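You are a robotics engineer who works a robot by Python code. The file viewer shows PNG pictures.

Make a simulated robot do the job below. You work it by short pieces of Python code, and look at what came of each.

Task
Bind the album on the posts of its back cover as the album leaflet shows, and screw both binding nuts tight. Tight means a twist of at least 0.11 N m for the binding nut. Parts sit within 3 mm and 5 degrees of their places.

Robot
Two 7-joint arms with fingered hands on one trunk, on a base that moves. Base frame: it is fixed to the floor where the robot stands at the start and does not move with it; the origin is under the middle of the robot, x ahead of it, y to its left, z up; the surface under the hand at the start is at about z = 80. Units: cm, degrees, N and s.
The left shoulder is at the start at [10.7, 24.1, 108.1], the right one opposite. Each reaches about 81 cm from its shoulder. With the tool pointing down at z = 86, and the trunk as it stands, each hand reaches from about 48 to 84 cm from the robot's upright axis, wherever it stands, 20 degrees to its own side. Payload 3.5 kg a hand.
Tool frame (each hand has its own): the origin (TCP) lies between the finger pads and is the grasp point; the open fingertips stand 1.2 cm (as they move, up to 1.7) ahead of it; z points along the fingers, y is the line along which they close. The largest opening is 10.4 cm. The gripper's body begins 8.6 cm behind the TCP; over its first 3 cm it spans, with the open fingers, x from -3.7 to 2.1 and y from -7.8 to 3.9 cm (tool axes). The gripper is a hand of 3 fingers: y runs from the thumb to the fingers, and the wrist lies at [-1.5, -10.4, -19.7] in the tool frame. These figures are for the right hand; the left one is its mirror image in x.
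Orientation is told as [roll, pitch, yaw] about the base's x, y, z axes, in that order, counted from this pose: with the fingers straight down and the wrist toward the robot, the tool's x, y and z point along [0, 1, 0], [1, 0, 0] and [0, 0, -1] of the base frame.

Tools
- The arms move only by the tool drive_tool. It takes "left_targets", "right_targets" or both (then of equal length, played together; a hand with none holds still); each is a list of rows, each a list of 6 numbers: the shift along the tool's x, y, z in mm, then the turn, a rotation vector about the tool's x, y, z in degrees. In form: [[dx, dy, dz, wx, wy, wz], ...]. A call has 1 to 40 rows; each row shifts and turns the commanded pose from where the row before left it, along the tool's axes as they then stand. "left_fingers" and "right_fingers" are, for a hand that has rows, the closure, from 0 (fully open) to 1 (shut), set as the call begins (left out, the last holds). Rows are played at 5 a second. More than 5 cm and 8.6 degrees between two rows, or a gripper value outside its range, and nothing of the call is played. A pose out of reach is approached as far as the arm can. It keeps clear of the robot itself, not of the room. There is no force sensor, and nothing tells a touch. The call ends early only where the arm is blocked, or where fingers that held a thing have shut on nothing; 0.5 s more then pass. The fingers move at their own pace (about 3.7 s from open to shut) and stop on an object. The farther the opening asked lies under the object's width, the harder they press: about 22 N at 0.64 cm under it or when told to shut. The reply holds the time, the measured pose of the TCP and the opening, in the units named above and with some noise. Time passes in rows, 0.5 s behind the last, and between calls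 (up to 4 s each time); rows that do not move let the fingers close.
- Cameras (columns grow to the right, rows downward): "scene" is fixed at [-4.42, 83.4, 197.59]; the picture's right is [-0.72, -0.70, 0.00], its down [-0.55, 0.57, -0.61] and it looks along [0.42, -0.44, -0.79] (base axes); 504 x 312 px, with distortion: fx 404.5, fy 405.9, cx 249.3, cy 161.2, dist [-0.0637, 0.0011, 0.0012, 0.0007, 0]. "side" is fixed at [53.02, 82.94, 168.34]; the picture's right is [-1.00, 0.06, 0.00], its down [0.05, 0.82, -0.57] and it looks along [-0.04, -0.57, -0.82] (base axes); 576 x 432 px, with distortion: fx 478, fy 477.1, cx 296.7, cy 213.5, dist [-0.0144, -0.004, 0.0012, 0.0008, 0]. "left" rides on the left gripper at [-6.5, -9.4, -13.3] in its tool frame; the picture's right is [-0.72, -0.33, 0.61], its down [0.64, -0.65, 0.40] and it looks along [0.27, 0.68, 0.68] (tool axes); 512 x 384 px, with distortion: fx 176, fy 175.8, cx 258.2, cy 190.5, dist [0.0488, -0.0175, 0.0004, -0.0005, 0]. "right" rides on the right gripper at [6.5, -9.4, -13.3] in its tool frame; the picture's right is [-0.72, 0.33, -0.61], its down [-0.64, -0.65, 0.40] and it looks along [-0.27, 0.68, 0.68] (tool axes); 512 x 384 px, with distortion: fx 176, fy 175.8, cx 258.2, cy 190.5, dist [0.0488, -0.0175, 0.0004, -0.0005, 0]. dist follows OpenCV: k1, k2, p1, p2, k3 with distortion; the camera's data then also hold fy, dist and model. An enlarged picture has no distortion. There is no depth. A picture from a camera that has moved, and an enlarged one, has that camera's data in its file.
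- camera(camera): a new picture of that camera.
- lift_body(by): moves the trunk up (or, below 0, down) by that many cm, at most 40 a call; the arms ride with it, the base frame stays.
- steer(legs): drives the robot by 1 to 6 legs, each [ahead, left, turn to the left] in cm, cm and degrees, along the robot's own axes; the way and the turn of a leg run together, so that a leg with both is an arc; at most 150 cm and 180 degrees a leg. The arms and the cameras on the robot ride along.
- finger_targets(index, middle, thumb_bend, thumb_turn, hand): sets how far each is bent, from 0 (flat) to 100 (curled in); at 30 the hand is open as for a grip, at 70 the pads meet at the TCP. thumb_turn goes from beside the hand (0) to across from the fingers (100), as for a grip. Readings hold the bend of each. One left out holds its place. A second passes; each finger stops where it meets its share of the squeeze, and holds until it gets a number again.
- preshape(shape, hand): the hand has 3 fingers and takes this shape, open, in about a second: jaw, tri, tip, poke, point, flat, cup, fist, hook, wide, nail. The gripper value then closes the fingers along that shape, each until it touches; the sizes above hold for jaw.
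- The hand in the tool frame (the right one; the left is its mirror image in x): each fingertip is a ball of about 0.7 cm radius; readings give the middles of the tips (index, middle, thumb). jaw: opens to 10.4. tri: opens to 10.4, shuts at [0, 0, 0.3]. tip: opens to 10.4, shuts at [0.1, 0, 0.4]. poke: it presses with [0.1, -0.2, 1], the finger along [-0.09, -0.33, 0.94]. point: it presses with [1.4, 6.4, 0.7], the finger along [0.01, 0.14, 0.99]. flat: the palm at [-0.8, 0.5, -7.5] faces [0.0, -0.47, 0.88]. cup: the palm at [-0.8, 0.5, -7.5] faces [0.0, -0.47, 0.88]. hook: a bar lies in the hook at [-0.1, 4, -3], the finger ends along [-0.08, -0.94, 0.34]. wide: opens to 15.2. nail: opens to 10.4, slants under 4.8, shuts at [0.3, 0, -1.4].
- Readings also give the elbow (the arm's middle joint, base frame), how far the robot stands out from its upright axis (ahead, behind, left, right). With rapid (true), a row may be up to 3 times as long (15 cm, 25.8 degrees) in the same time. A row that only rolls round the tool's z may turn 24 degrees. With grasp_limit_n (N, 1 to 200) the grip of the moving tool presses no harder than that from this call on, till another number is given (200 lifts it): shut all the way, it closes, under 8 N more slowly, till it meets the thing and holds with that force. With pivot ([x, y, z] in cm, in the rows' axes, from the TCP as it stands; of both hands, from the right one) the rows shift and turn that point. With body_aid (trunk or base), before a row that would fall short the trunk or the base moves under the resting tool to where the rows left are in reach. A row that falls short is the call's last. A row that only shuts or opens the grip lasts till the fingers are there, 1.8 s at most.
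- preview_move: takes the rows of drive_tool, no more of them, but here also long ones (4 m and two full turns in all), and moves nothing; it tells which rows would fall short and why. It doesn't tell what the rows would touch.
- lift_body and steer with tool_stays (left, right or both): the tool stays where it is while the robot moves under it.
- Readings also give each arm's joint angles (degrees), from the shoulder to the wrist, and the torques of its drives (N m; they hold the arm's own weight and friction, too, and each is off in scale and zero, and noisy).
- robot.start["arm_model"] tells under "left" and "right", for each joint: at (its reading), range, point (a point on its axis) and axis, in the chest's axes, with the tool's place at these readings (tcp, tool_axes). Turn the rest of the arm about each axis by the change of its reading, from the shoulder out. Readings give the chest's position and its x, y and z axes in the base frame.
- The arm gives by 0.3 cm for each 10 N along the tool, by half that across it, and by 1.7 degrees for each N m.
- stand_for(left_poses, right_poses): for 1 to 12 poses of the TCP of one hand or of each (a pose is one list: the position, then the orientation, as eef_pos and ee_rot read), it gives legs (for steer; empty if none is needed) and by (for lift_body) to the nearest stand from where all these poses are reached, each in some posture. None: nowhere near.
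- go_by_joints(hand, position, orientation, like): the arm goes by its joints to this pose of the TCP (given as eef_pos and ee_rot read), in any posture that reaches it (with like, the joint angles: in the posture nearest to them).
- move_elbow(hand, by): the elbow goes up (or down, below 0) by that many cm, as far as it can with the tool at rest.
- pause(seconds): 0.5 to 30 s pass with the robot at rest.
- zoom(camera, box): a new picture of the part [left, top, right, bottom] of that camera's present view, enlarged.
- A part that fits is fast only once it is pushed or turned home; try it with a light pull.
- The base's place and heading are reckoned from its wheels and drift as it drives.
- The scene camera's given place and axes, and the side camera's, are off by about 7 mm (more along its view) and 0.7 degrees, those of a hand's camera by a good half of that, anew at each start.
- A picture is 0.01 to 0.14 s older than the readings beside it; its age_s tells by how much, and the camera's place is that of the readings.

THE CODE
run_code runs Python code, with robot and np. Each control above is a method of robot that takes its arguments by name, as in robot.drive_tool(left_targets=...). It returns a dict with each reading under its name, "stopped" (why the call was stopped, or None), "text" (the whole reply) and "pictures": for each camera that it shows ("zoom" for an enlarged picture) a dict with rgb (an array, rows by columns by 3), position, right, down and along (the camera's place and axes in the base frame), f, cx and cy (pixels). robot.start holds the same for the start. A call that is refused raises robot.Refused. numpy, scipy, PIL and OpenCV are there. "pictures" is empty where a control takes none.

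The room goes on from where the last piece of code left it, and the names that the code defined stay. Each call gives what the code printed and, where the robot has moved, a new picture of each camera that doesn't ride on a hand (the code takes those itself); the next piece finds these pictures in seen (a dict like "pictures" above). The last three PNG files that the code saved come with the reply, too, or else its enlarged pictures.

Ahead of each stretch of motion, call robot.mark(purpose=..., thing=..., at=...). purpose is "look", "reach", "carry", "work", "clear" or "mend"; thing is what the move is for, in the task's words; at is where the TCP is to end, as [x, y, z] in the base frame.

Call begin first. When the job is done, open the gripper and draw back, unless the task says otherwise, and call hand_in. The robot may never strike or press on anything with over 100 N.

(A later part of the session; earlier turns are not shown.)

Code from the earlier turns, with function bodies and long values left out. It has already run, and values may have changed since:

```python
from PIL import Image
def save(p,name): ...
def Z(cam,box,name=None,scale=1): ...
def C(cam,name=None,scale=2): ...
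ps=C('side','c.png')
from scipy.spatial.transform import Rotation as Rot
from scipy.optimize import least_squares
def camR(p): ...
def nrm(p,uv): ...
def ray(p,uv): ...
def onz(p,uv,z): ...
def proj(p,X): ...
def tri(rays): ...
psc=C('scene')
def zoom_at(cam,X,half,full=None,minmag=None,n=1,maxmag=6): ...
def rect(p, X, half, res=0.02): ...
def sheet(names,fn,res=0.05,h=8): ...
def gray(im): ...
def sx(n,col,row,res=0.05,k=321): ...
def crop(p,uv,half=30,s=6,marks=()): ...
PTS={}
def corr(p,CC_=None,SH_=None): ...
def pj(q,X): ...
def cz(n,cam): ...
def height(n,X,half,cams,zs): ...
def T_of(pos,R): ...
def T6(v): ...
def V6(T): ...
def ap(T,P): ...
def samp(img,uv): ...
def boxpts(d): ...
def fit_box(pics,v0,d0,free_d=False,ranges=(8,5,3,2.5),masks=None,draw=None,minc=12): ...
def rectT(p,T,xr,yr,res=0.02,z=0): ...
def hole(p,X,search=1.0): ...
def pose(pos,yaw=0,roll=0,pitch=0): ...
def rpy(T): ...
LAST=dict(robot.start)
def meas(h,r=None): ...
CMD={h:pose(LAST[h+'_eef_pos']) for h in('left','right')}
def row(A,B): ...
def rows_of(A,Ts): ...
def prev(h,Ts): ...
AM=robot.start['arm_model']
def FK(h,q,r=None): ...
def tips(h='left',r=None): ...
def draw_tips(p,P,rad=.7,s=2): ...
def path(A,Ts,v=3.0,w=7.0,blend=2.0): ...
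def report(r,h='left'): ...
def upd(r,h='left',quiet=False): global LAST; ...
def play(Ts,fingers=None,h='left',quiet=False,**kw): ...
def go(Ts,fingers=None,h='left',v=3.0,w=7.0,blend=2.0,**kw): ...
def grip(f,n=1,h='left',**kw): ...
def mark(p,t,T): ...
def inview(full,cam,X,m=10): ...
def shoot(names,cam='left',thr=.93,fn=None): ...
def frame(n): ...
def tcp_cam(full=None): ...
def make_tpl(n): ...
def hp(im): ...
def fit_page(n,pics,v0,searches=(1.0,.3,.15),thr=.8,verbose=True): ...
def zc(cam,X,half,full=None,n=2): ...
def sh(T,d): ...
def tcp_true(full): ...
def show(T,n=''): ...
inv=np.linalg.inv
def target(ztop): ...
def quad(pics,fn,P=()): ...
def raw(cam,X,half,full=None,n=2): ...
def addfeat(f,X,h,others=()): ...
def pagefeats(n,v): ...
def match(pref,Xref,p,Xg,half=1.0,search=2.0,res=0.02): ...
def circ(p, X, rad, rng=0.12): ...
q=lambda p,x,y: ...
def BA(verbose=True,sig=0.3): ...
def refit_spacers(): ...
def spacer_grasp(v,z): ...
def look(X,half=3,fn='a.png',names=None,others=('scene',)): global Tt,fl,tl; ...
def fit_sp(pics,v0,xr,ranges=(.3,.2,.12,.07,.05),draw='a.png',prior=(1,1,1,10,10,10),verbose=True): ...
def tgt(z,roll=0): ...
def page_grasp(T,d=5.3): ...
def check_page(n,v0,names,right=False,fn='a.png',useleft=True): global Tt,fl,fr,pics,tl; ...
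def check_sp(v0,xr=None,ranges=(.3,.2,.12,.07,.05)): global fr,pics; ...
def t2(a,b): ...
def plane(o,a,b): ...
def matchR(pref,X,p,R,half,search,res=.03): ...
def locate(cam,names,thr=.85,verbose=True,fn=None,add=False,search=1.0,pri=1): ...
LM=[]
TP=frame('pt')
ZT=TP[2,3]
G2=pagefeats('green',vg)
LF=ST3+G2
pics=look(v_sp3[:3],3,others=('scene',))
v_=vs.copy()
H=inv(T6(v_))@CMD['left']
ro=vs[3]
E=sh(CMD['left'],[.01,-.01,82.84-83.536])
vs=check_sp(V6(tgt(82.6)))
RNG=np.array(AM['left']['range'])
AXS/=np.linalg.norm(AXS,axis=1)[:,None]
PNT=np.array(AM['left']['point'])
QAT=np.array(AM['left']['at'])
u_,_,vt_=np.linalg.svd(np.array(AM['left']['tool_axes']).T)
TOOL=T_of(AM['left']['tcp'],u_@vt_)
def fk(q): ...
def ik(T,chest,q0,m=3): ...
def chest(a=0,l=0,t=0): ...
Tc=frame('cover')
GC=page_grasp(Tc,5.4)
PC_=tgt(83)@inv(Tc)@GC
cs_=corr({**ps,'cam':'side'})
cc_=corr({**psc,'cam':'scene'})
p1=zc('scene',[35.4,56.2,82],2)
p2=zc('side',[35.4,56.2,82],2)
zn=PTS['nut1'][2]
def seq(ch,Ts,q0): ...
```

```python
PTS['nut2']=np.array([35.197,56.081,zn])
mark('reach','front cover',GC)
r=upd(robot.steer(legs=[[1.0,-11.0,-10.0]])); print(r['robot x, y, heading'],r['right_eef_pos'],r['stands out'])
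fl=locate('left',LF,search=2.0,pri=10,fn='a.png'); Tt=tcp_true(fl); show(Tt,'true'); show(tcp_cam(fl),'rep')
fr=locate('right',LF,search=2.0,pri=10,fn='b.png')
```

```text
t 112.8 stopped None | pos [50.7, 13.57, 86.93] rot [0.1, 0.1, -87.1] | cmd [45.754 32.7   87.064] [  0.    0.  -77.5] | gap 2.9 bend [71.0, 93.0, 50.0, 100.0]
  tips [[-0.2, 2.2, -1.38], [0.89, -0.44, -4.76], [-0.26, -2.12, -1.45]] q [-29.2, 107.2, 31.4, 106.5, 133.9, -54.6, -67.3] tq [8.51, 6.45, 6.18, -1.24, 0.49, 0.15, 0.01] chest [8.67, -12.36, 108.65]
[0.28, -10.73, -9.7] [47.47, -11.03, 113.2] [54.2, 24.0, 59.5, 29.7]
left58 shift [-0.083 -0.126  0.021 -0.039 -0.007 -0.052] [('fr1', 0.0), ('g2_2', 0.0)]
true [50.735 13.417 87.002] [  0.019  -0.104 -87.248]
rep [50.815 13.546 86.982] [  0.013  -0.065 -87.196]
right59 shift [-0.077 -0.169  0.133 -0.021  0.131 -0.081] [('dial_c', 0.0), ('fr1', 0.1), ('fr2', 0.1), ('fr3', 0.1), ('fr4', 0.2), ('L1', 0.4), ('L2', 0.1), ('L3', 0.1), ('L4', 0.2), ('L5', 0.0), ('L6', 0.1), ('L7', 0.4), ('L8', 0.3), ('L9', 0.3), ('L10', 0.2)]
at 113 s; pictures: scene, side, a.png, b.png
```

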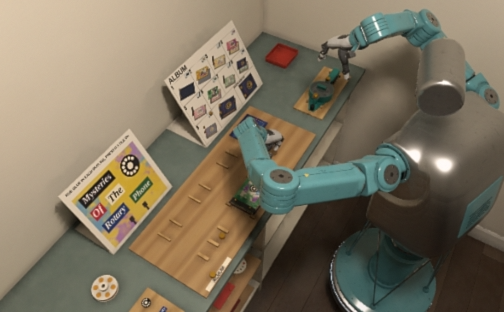

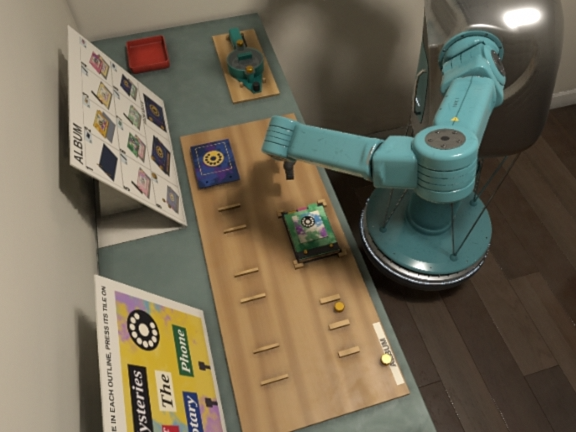

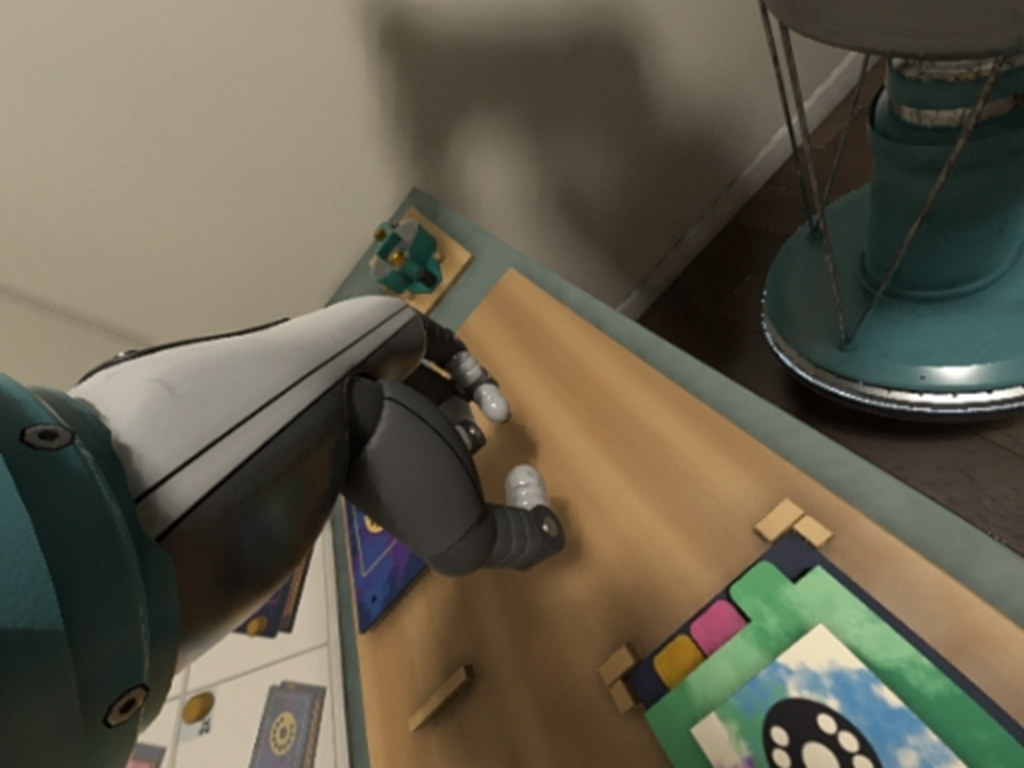

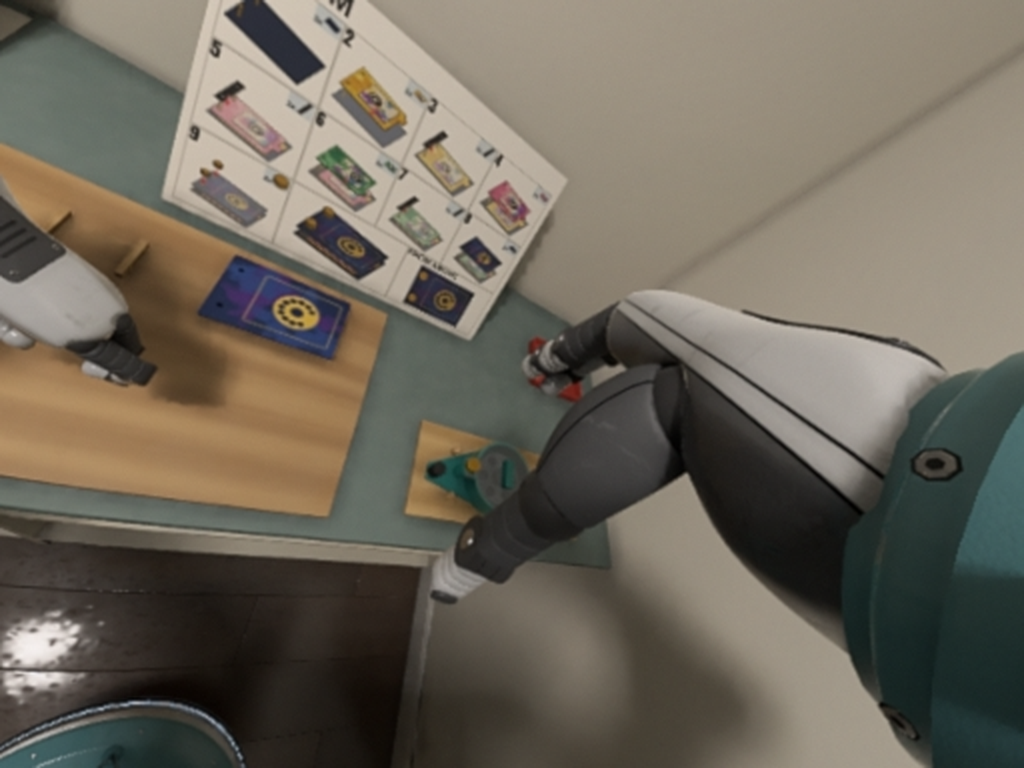

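```python
CMD['left']=pose([50.70,13.43,87.04],-87.4)
GC=page_grasp(Tc,5.75); GC[2,3]=82.0; G=GC; show(G)
W=[sh(G,[-1.2,0,5.0]),sh(G,[0,0,2])]
t=prev('left',W+[G]); print(t)
if t.startswith('every'):
    r=upd(robot.preshape(shape='wide',hand='left'),quiet=True)
    r=go(W,0.26,w=8)
    g=G[:3,3]
    fl=locate('left',LF); Tt=tcp_true(fl); show(Tt,'true')
    tl=ap(Tt,np.array(r['left_fingertips'])); print(ap(inv(Tc),tl))
    quad([zc('side',g,7),zc('left',g,6,fl)],'a.png',tl)
```

```text
[68.085  6.355 82.   ] [ 0.    -0.7   12.689]
every row is in reach
left fingertips at the last pose, as now bent (base frame): [[70.4, 6.9, 83.4], [67.6, 7.4, 86.7], [66.1, 5.9, 83.5]]
t 117.6 stopped None | pos [68.17, 6.46, 84.06] rot [-0.2, -0.7, 13.0] | cmd [68.085  6.355 84.   ] [ 0.    -0.7   12.689] | gap 11.32 bend [29.0, 28.0, 38.0, 97.0]
  tips [[-0.64, 6.33, 0.02], [1.14, 6.39, 0.2], [0.03, -6.27, -0.12]] q [-51.6, 141.3, 44.8, 95.3, 64.1, -53.1, 92.3] tq [14.16, 0.88, 5.28, -2.25, -0.5, 0.09, 0.08] chest [8.61, -12.33, 108.71]
left60 shift [-0.038 -0.001 -0.111  0.063  0.146 -0.016] [('dial_c', 0.2), ('fr1', 0.1), ('fr2', 0.4), ('fr3', 0.2), ('L0', 0.2), ('L1', 1.0), ('L4', 0.4), ('L6', 0.4), ('L7', 1.5), ('L10', 0.2)]
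true [68.161  6.41  84.034] [-0.213 -0.667 12.851]
[[ 6.418 -6.335  2.215]
 [ 6.475 -4.556  2.03 ]
 [-6.185 -5.7    2.206]]
at 118 s; pictures: scene, side, a.png
```

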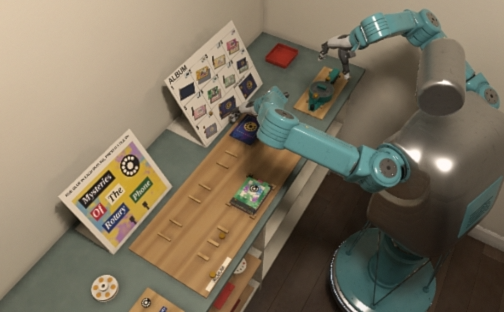

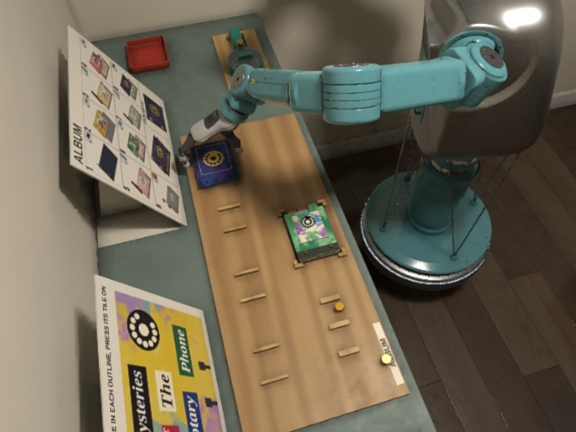

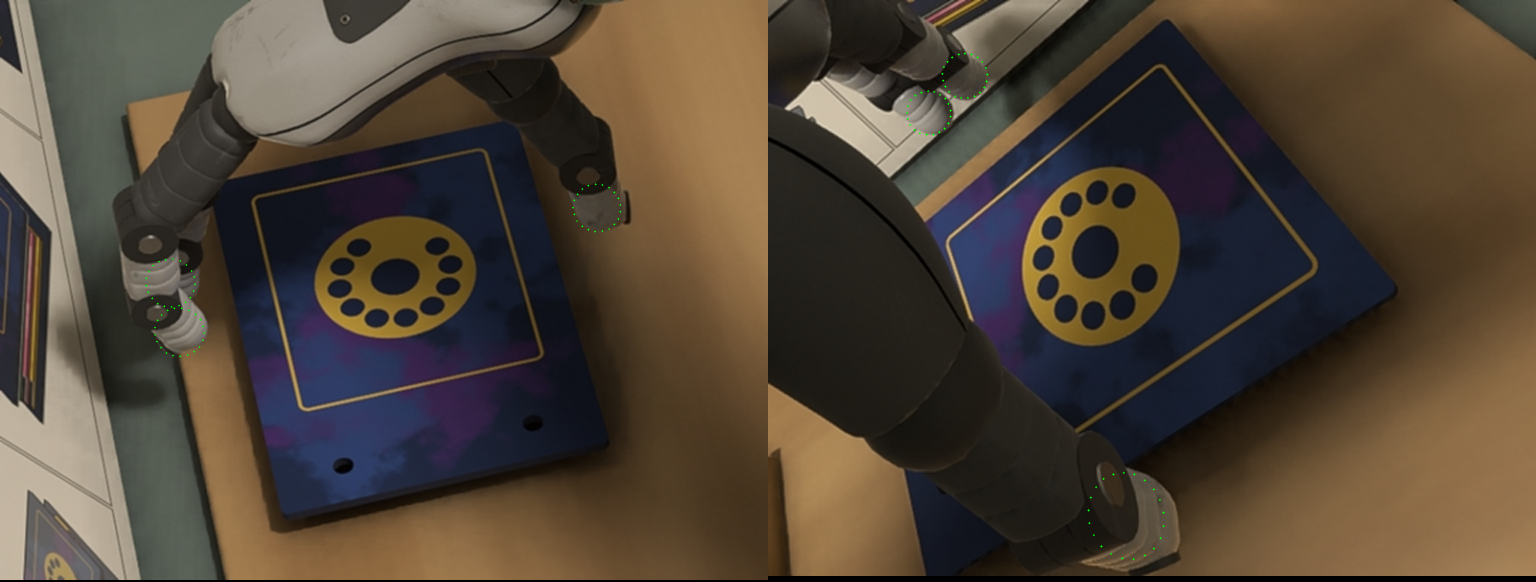

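```python
G=pose(G[:3,3]+[-.1,-.06,-.1],12.6,0,-.9)
r=go(G,0.33,v=1.0)
fl=locate('left',LF); Tt=tcp_true(fl); show(Tt,'true')
tl=ap(Tt,np.array(r['left_fingertips'])); print(ap(inv(Tc),tl))
quad([zc('side',g,7),zc('left',g,6,fl)],'a.png',tl)
```

```text
t 118.9 stopped None | pos [67.93, 6.66, 81.86] rot [0.1, -1.1, 13.0] | cmd [67.985  6.295 81.9  ] [ 0.  -0.9 12.6] | gap 10.41 bend [32.0, 31.0, 31.0, 97.0]
  tips [[-0.52, 5.81, 0.36], [1.09, 5.77, 0.41], [-0.03, -5.89, 0.19]] q [-54.1, 141.9, 44.0, 95.2, 60.4, -52.1, 95.6] tq [14.26, 1.33, 5.43, -2.34, -0.46, -0.08, 0.04] chest [8.63, -12.34, 108.7]
left61 shift [-0.074  0.036  0.005 -0.08   0.018 -0.041] [('dial_c', 0.3), ('fr2', 0.2), ('fr3', 0.2), ('L0', 0.6), ('L1', 0.9), ('L4', 0.5), ('L6', 0.7)]
true [68.019  6.486 81.845] [ 0.061 -1.144 12.774]
[[ 5.782 -6.119 -0.273]
 [ 5.74  -4.509 -0.323]
 [-5.92  -5.647 -0.336]]
at 119 s; pictures: scene, side, a.png
```

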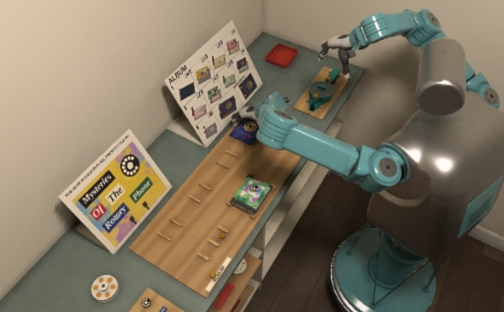

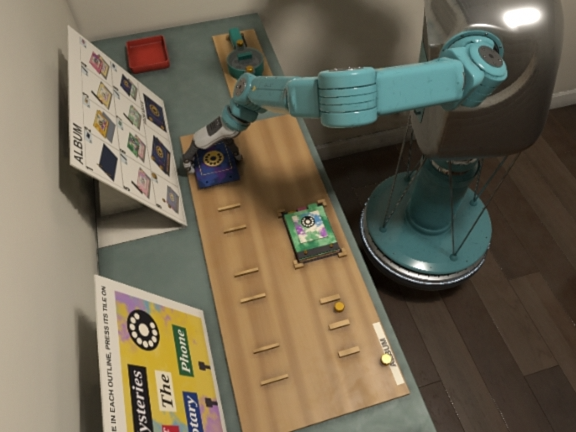

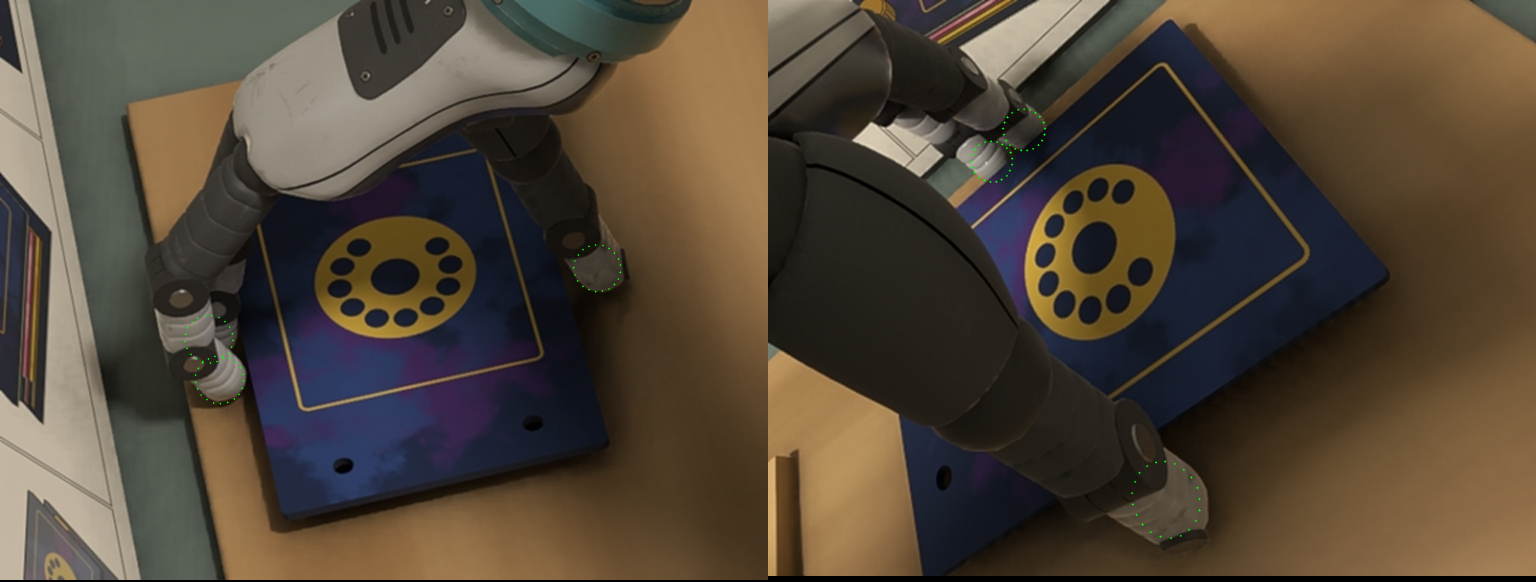

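```python
G=sh(G,[.03,-.1,.08])
r=play([G]*7,1,grasp_limit_n=6)
LF=LM+G2
vc=check_page('cover',V6(Tc),LF,useleft=True)
```

```text
t 120.6 stopped None | pos [68.08, 6.51, 82.01] rot [0.0, -1.1, 12.9] | cmd [68.015  6.195 81.98 ] [ 0.  -0.9 12.6] | gap 9.18 bend [34.0, 35.0, 36.0, 98.0]
  tips [[-0.63, 5.43, 0.42], [1.07, 5.21, 0.45], [0.02, -5.2, 0.34]] q [-54.0, 142.0, 44.1, 95.0, 60.6, -52.1, 95.4] tq [13.66, 0.88, 5.17, -2.48, -0.48, -0.03, 0.08] chest [8.64, -12.34, 108.7]
left62 shift [-0.102 -0.053 -0.011 -0.02   0.053 -0.278] [('L0', 0.2), ('L1', 0.2), ('L4', 0.2), ('L6', 0.5), ('L7', 0.4)]
true [68.109  6.45  81.924] [-0.007 -1.221 12.58 ]
cover pose [66.747 11.977 82.029  0.822  0.323 12.727] n [30, 19, 24] med res 0.14
[[ 5.549 -6.339 -0.287]
 [ 5.334 -4.639 -0.347]
 [-5.077 -5.665 -0.503]]
at 121 s; pictures: scene, side, a.png
```

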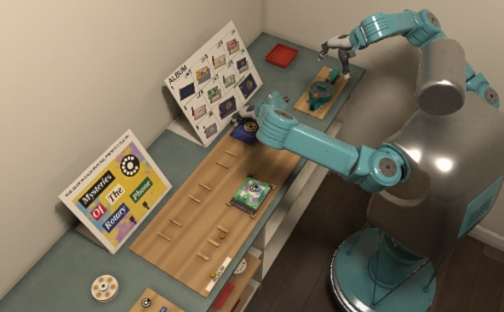

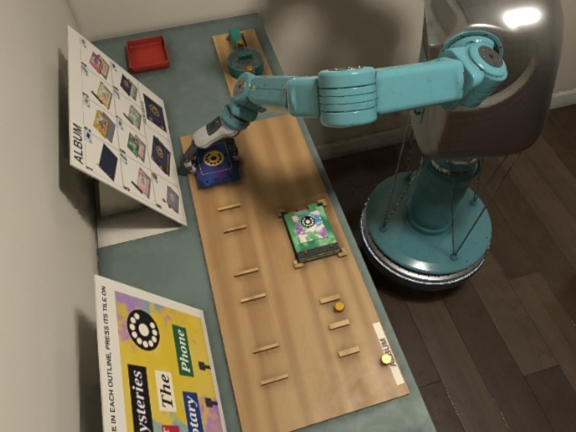

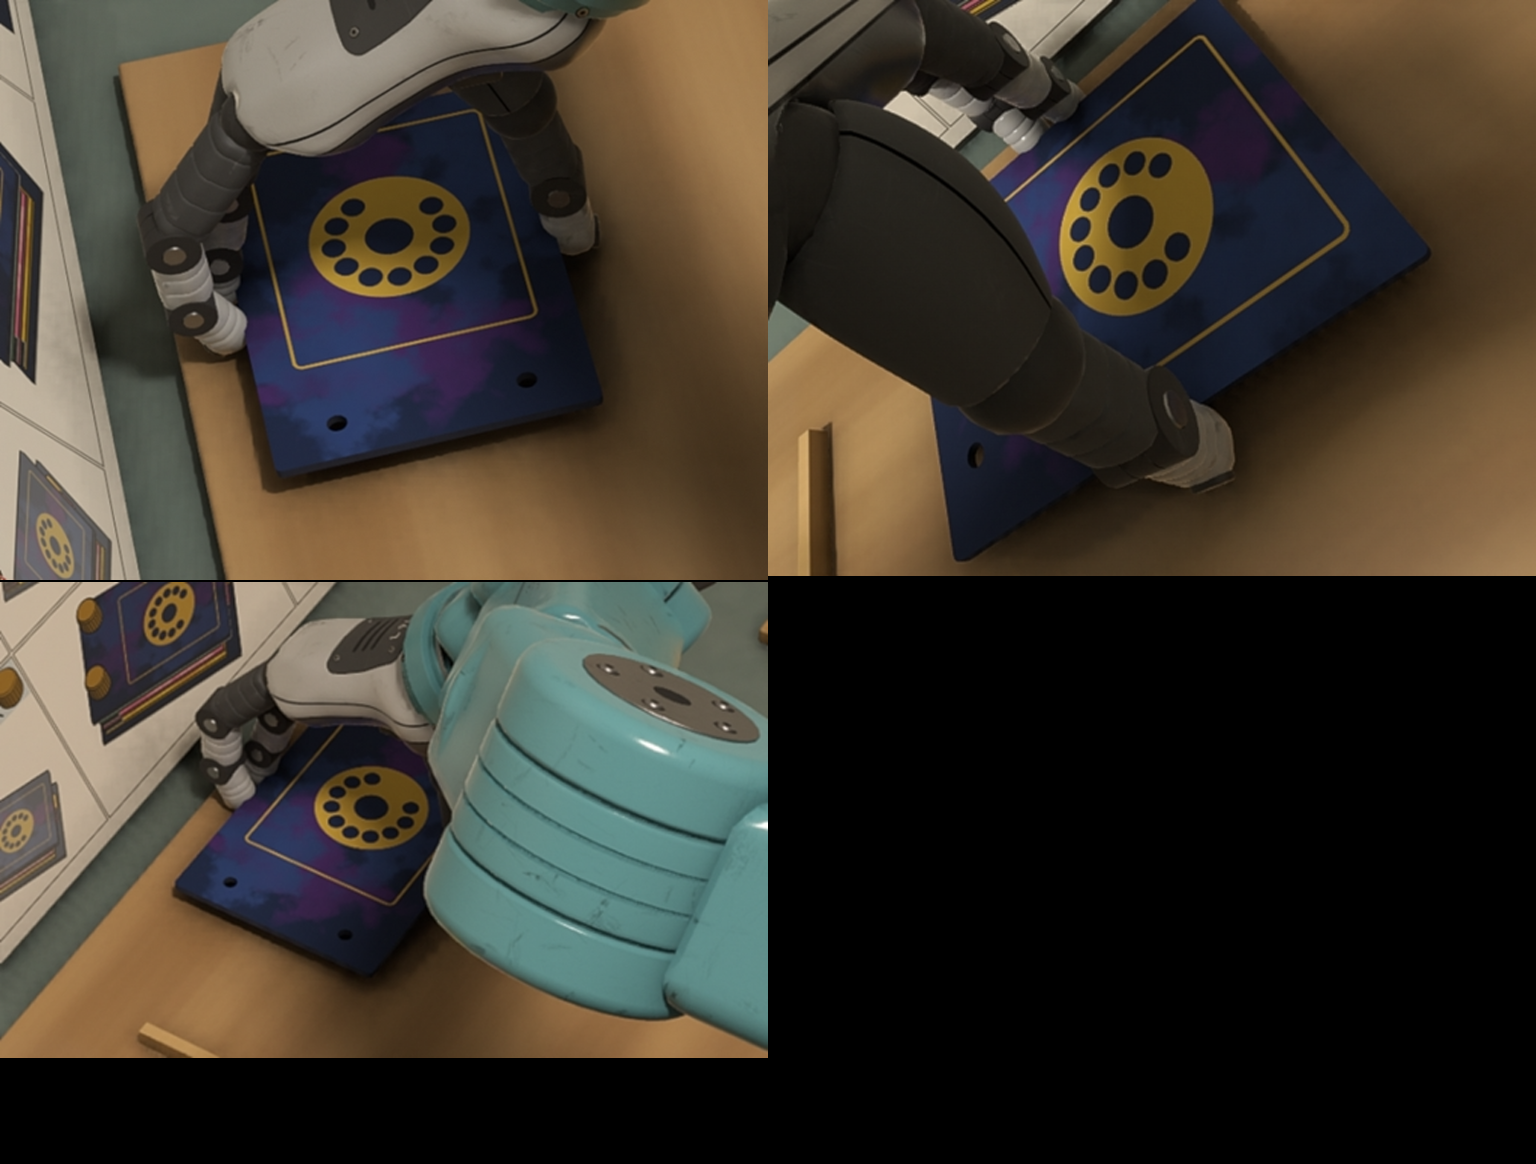

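```python
v_=vc.copy(); v_[3]=0; v_[2]-=.08
H=inv(T6(v_))@CMD['left']; E=tgt(ZT+1.1)@H
W=[sh(G,[-.6,0,4.4]),sh(E,[0,0,1.8]),E]
t=prev('left',W+[sh(E,[0,0,-2])]); print(t)
if t.startswith('every'):
    mark('carry','front cover',tgt(83)@H)
    r=go(W,v=2.0,blend=1.5)
    vc=check_page('cover',V6(tgt(ZT+1.1)),LM); print(V6(tgt(ZT+1.1)))
    fit_page('cover',pics[:1]+pics[2:],vc)
```

```text
every row is in reach
left fingertips at the last pose, as now bent (base frame): [[52.2, 27.8, 82.6], [51.7, 29.4, 82.6], [41.6, 26.0, 82.5]]
t 122.1 stopped stopped in row 7 (left hand): the held thing left the tool; the commanded pose is now the measured one | pos [63.37, 10.45, 86.46] rot [0.0, -1.2, 12.9] | cmd [46.795 27.008 84.886] [ 0.001 -1.223 12.695] | gap 8.05 bend [35.0, 44.0, 40.0, 99.0]
  tips [[-0.56, 4.72, 0.57], [1.11, 4.04, 0.4], [-0.08, -4.47, 0.45]] q [-42.2, 130.3, 40.8, 110.1, 60.1, -57.2, 93.3] tq [11.92, 3.86, 5.85, -2.75, -0.37, -0.02, 0.01] chest [8.6, -12.32, 108.71]
clock: 122.1
left_eef_pos: [63.37, 10.45, 86.46]
left_ee_rot: [0.0, -1.2, 12.9]
left_finger_gap: 8.05
left_shape: wide
left_bend: [35.0, 44.0, 40.0, 99.0]
left_fingertips: [[-0.56, 4.72, 0.57], [1.11, 4.04, 0.4], [-0.08, -4.47, 0.45]]
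left_joint angles: [-42.2, 130.3, 40.8, 110.1, 60.1, -57.2, 93.3]
left_joint torques: [11.92, 3.86, 5.85, -2.75, -0.37, -0.02, 0.01]
left_elbow: [36.61, 29.47, 118.21]
right_eef_pos: [47.38, -11.13, 113.2]
right_ee_rot: [0.1, 0.0, -9.9]
right_finger_gap: 10.35
right_shape: jaw
right_bend: [30.0, 30.0, 30.0, 97.0]
right_fingertips: [[0.54, 5.78, 0.32], [-1.12, 5.96, 0.36], [0.0, -5.9, 0.17]]
right_joint angles: [131.3, -3.1, -70.1, 84.7, -102.2, 109.0, -96.0]
right_joint torques: [15.22, 2.88, 2.9, -1.93, -0.46, 0.08, 0.16]
right_elbow: [33.21, -36.38, 122.55]
left joints allow a turn about the tool's z of: [40.0, -70.0]
trunk travel left (down, up): [-18.0, 57.4]
robot x, y, heading: [0.28, -10.76, -9.7]
stands out: [65.2, 24.0, 53.6, 29.8]
chest position: [8.6, -12.32, 108.71]
chest axes: [[0.9559, -0.1657, -0.2425], [0.1707, 0.9853, -0.0002], [0.239, -0.0412, 0.9701]]
stopped in row 7 (left hand): the held thing left the tool; the commanded pose is now the measured one
left63 shift [-0.088 -0.059  0.018  0.121  0.15   0.001] [('L0', 0.3), ('L1', 2.4), ('L3', 0.7), ('L4', 0.8), ('L6', 1.4), ('L7', 0.4), ('L10', 0.5)]
true [63.313 10.379 86.469] [ 0.062 -1.15  12.809]
Traceback (most recent call last):
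  File "code68", line 9, in <module>
    vc=check_page('cover',V6(tgt(ZT+1.1)),LM); print(V6(tgt(ZT+1.1)))
  File "code38", line 11, in check_page
    v=fit_page(n,pics if useleft else pics[:1]+pics[2:],v0)
  File "code20", line 27, in fit_page
    s=least_squares(lambda x:np.concatenate([pj(pics[k],ap(T6(x),c))-uv for k,c,uv in data]),v,loss='cauchy',f_scale=.5 if se<.5 else 3); v=s.x
  File "code20", line 27, in <lambda>
    s=least_squares(lambda x:np.concatenate([pj(pics[k],ap(T6(x),c))-uv for k,c,uv in data]),v,loss='cauchy',f_scale=.5 if se<.5 else 3); v=s.x
                             ~~~~~~~~~~~~~~^^^^^^^^^^^^^^^^^^^^^^^^^^^^^^^^^^^^^^^^^^^^^^^^^
ValueError: need at least one array to concatenate
at 123 s; pictures: scene, side, 1472_zoom.png, 1473_zoom.png, 1474_zoom.png
```

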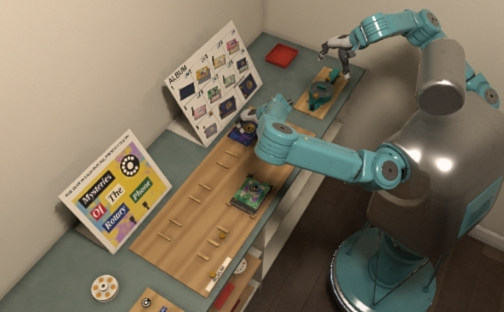

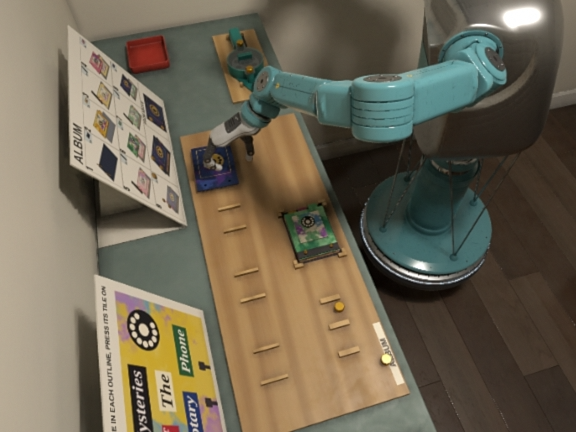

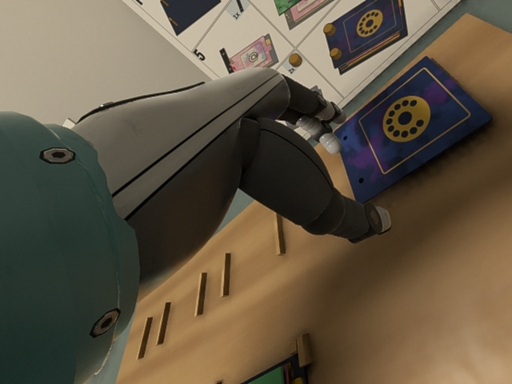

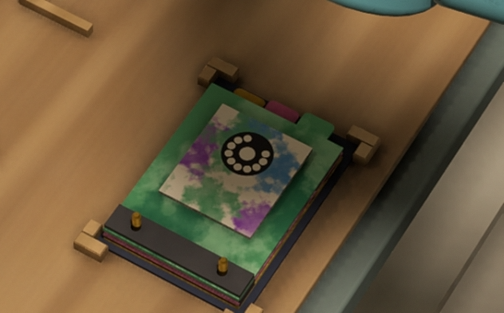

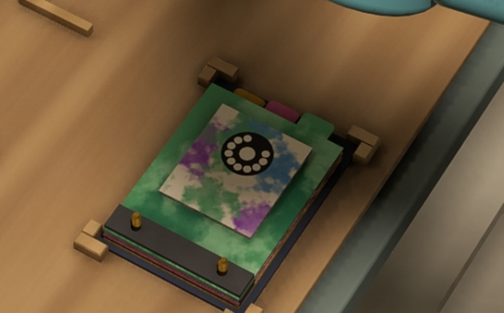

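```python
CMD['left']=Tt.copy()
g=np.array([68,7.5,81.9]); fr=locate('right',LM)
pics=[zc('side',g,8),zc('left',g,7,fl),zc('scene',g,8),zc('right',g,8,fr)]
quad(pics,'a.png')
Image.fromarray(np.hstack([rect(p,[68,7.5,Tc[2,3]],9,.03) for p in pics[:2]])).save('b.png')
print(V6(Tc))
```

```text
right64 shift [-0.129 -0.098  0.061  0.065  0.081 -0.026] [('L1', 0.1), ('L2', 0.3), ('L3', 0.2), ('L4', 0.1), ('L6', 0.1), ('L7', 0.2), ('L8', 0.3), ('L9', 0.3), ('L10', 0.2)]
[66.822 11.965 81.874  0.     0.    12.689]
at 125 s; pictures: a.png, b.png
```

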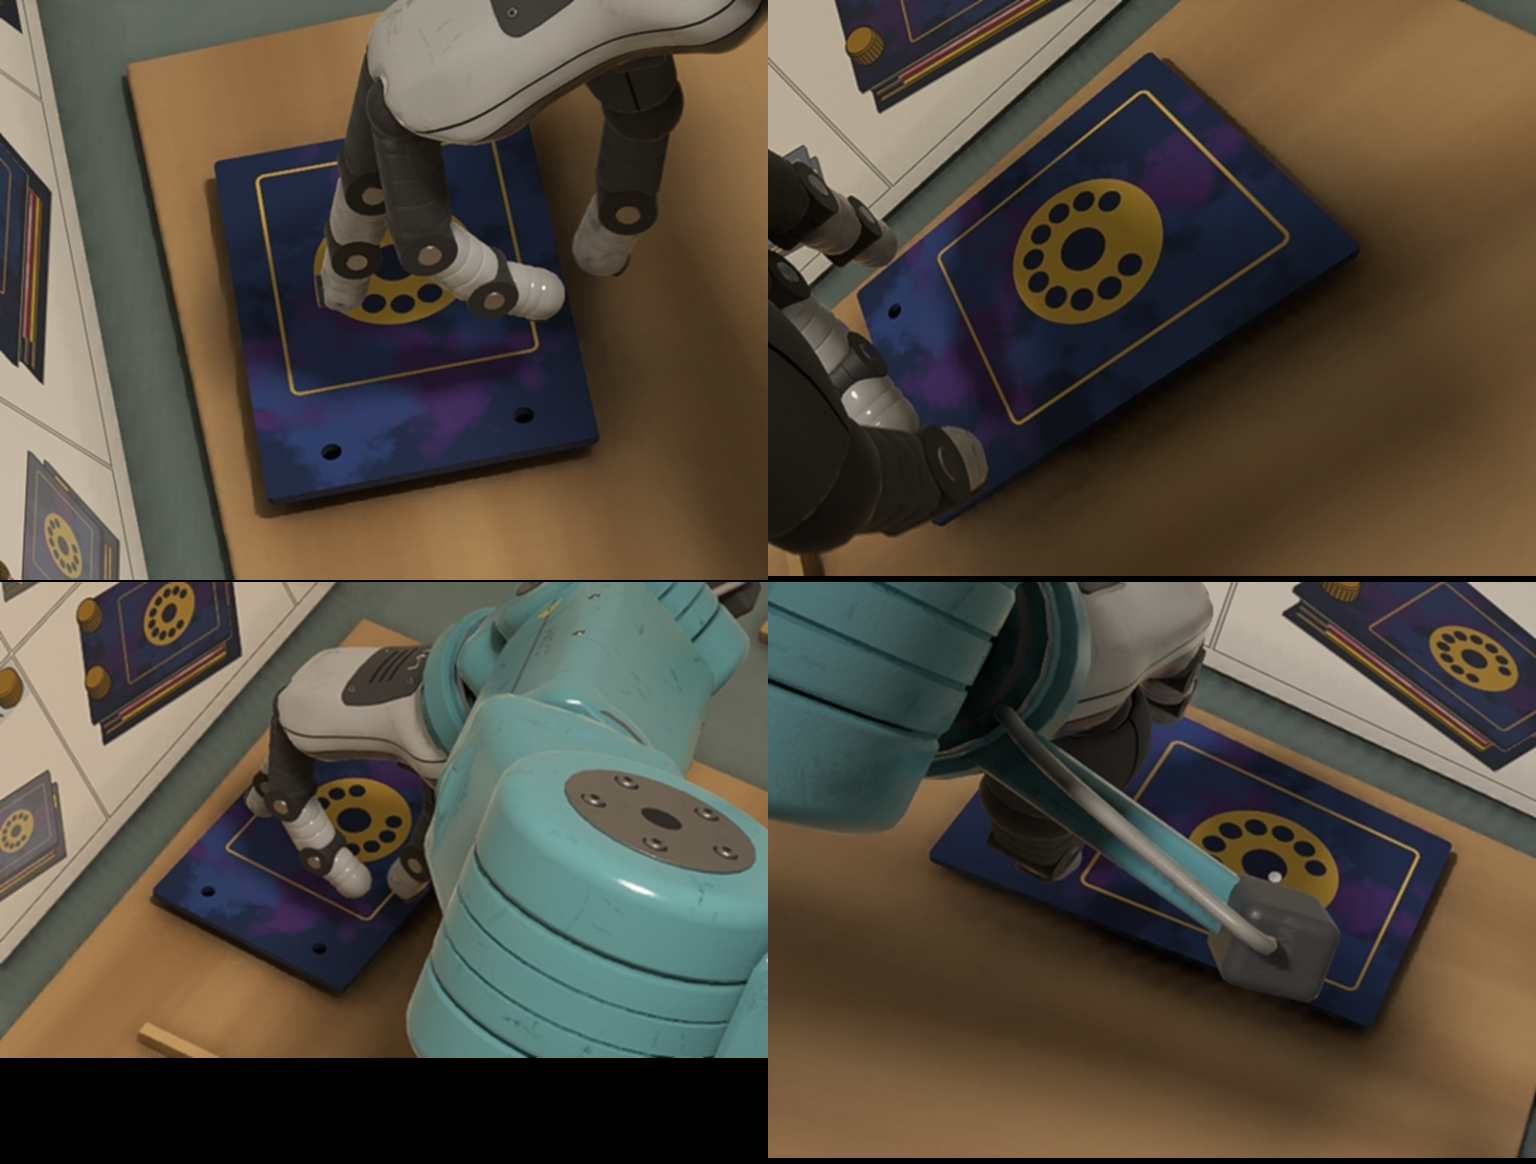

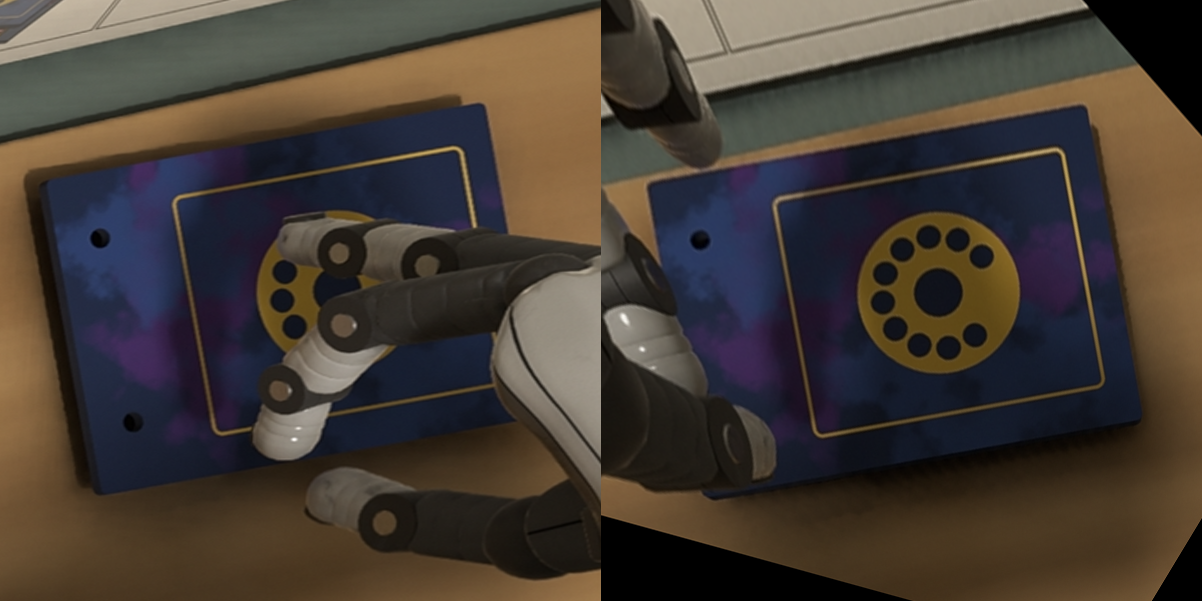

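```python
vc=fit_page('cover',pics,[67.1,13.0,81.874,0,0,10.2])
Tc2=T6([*vc[:3],0,0,vc[5]]); g=ap(Tc2,[0,-5.8,0]); G=pose([g[0],g[1],81.95],vc[5],0,-1.1); show(G)
mark('mend','front cover',G)
r=upd(robot.preshape(shape='wide',hand='left'))
r=go([sh(G,[-.8,.5,4.0]),sh(G,[0,0,1.8])],0.3,v=1.5,grasp_limit_n=12)
fl=locate('left',LM); Tt=tcp_true(fl); show(Tt,'true')
tl=ap(Tt,np.array(r['left_fingertips'])); print(ap(inv(Tc2),tl))
pics=[zc('side',g,7),zc('left',g,6,fl)]; fit_page('cover',pics[1:],vc); quad(pics,'a.png',tl)
```

```text
cover pose [67.093 13.016 81.876  0.162 -0.127 10.099] n [18, 32, 16, 15] med res 0.21
 [68.11   7.306 81.95 ] [ 0.    -1.1   10.099]
t 126.3 stopped None | pos [63.4, 10.41, 86.45] rot [0.1, -1.1, 12.9] | cmd [63.313 10.379 86.469] [ 0.062 -1.15  12.809] | gap 9.28 bend [34.0, 36.0, 34.0, 98.0]
  tips [[-0.64, 5.51, 0.39], [1.09, 5.18, 0.52], [0.11, -5.21, 0.34]] q [-42.2, 130.5, 40.8, 110.0, 60.4, -57.2, 93.2] tq [12.12, 3.14, 5.76, -1.93, -0.42, 0.01, 0.04] chest [8.63, -12.34, 108.7]
t 128.2 stopped None | pos [68.29, 7.43, 83.66] rot [-0.2, -1.1, 10.4] | cmd [68.11   7.306 83.75 ] [ 0.    -1.1   10.099] | gap 10.85 bend [30.0, 30.0, 36.0, 97.0]
  tips [[-0.63, 6.0, 0.21], [1.1, 6.07, 0.33], [-0.06, -6.04, 0.11]] q [-51.0, 139.8, 43.1, 95.8, 62.7, -50.0, 90.5] tq [14.02, 2.14, 5.29, -2.51, -0.47, 0.1, 0.12] chest [8.64, -12.34, 108.7]
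left65 shift [ 0.02   0.028 -0.085  0.004 -0.002 -0.184] [('L0', 0.1), ('L1', 0.5), ('L4', 0.5), ('L6', 0.1), ('L7', 0.5), ('L10', 0.3)]
true [68.285  7.365 83.636] [-0.261 -1.212 10.154]
[[ 6.186 -6.398  1.679]
 [ 6.257 -4.668  1.553]
 [-5.854 -5.839  1.522]]
cover pose [67.128 13.057 81.878 -0.053  0.057  9.911] n [23] med res 0.11
at 128 s; pictures: scene, side, a.png
```

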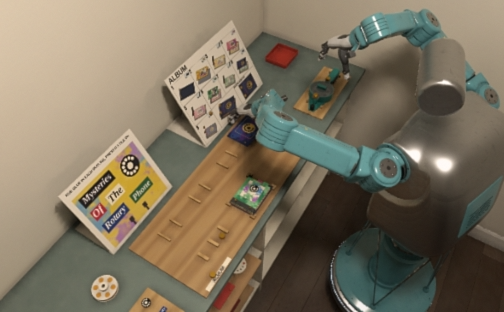

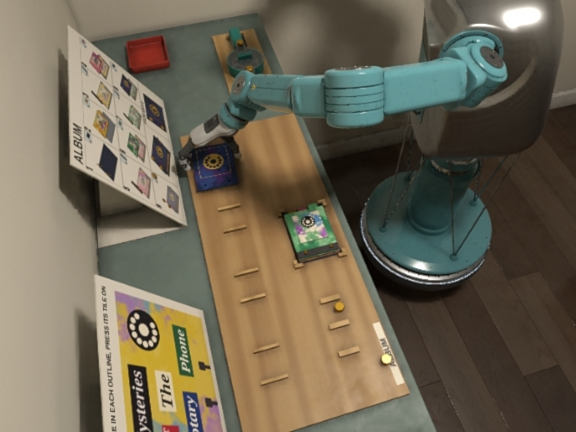

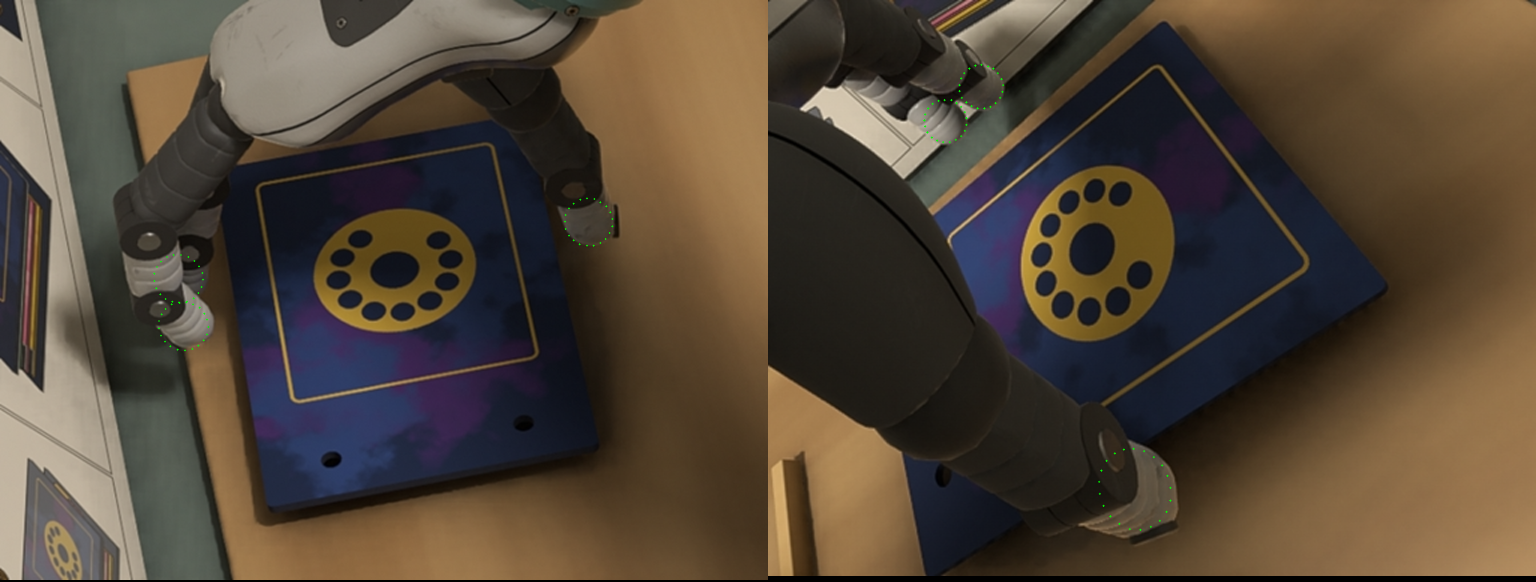

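```python
G=pose(G[:3,3]+[-.13,-.08,.03],9.6,0,-1.1)
r=go(G,v=1.0)
r=play([G]*7,1,grasp_limit_n=10)
vc=check_page('cover',vc,LM)
quad([zc('left',tl[:2].mean(0),1.5,fl),zc('side',tl[:2].mean(0),1.5),zc('scene',tl[:2].mean(0),1.5),zc('left',tl[2],1.5,fl)],'b.png')
```

```text
t 129.3 stopped None | pos [68.23, 7.29, 81.96] rot [-0.1, -1.2, 10.0] | cmd [67.98   7.226 81.98 ] [-0.  -1.1  9.6] | gap 10.85 bend [30.0, 30.0, 36.0, 97.0]
  tips [[-0.63, 6.0, 0.21], [1.1, 6.07, 0.33], [-0.06, -6.04, 0.11]] q [-53.1, 140.0, 42.6, 95.8, 59.8, -48.8, 92.7] tq [13.88, 1.83, 5.41, -2.54, -0.5, 0.03, 0.08] chest [8.63, -12.34, 108.7]
t 131.7 stopped None | pos [68.22, 7.28, 82.01] rot [-0.3, -1.4, 10.0] | cmd [67.98   7.226 81.98 ] [-0.  -1.1  9.6] | gap 9.04 bend [34.0, 34.0, 38.0, 98.0]
  tips [[-0.55, 5.31, 0.39], [1.2, 5.32, 0.43], [-0.07, -5.2, 0.38]] q [-53.0, 140.0, 42.7, 95.8, 59.8, -48.8, 92.7] tq [13.52, 1.73, 5.1, -2.18, -0.34, 0.01, 0.04] chest [8.61, -12.34, 108.71]
left66 shift [-0.028 -0.01  -0.05   0.032 -0.013 -0.176] [('L0', 0.1), ('L1', 0.6), ('L4', 0.4), ('L6', 0.5), ('L7', 0.4)]
true [68.07   7.292 81.984] [-0.275 -1.331  9.677]
cover pose [67.04  13.028 81.892 -0.053  0.154  9.988] n [30, 20, 25] med res 0.15
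[[ 5.334 -6.408 -0.163]
 [ 5.355 -4.659 -0.21 ]
 [-5.169 -5.871 -0.427]]
at 132 s; pictures: scene, side, a.png, b.png
```

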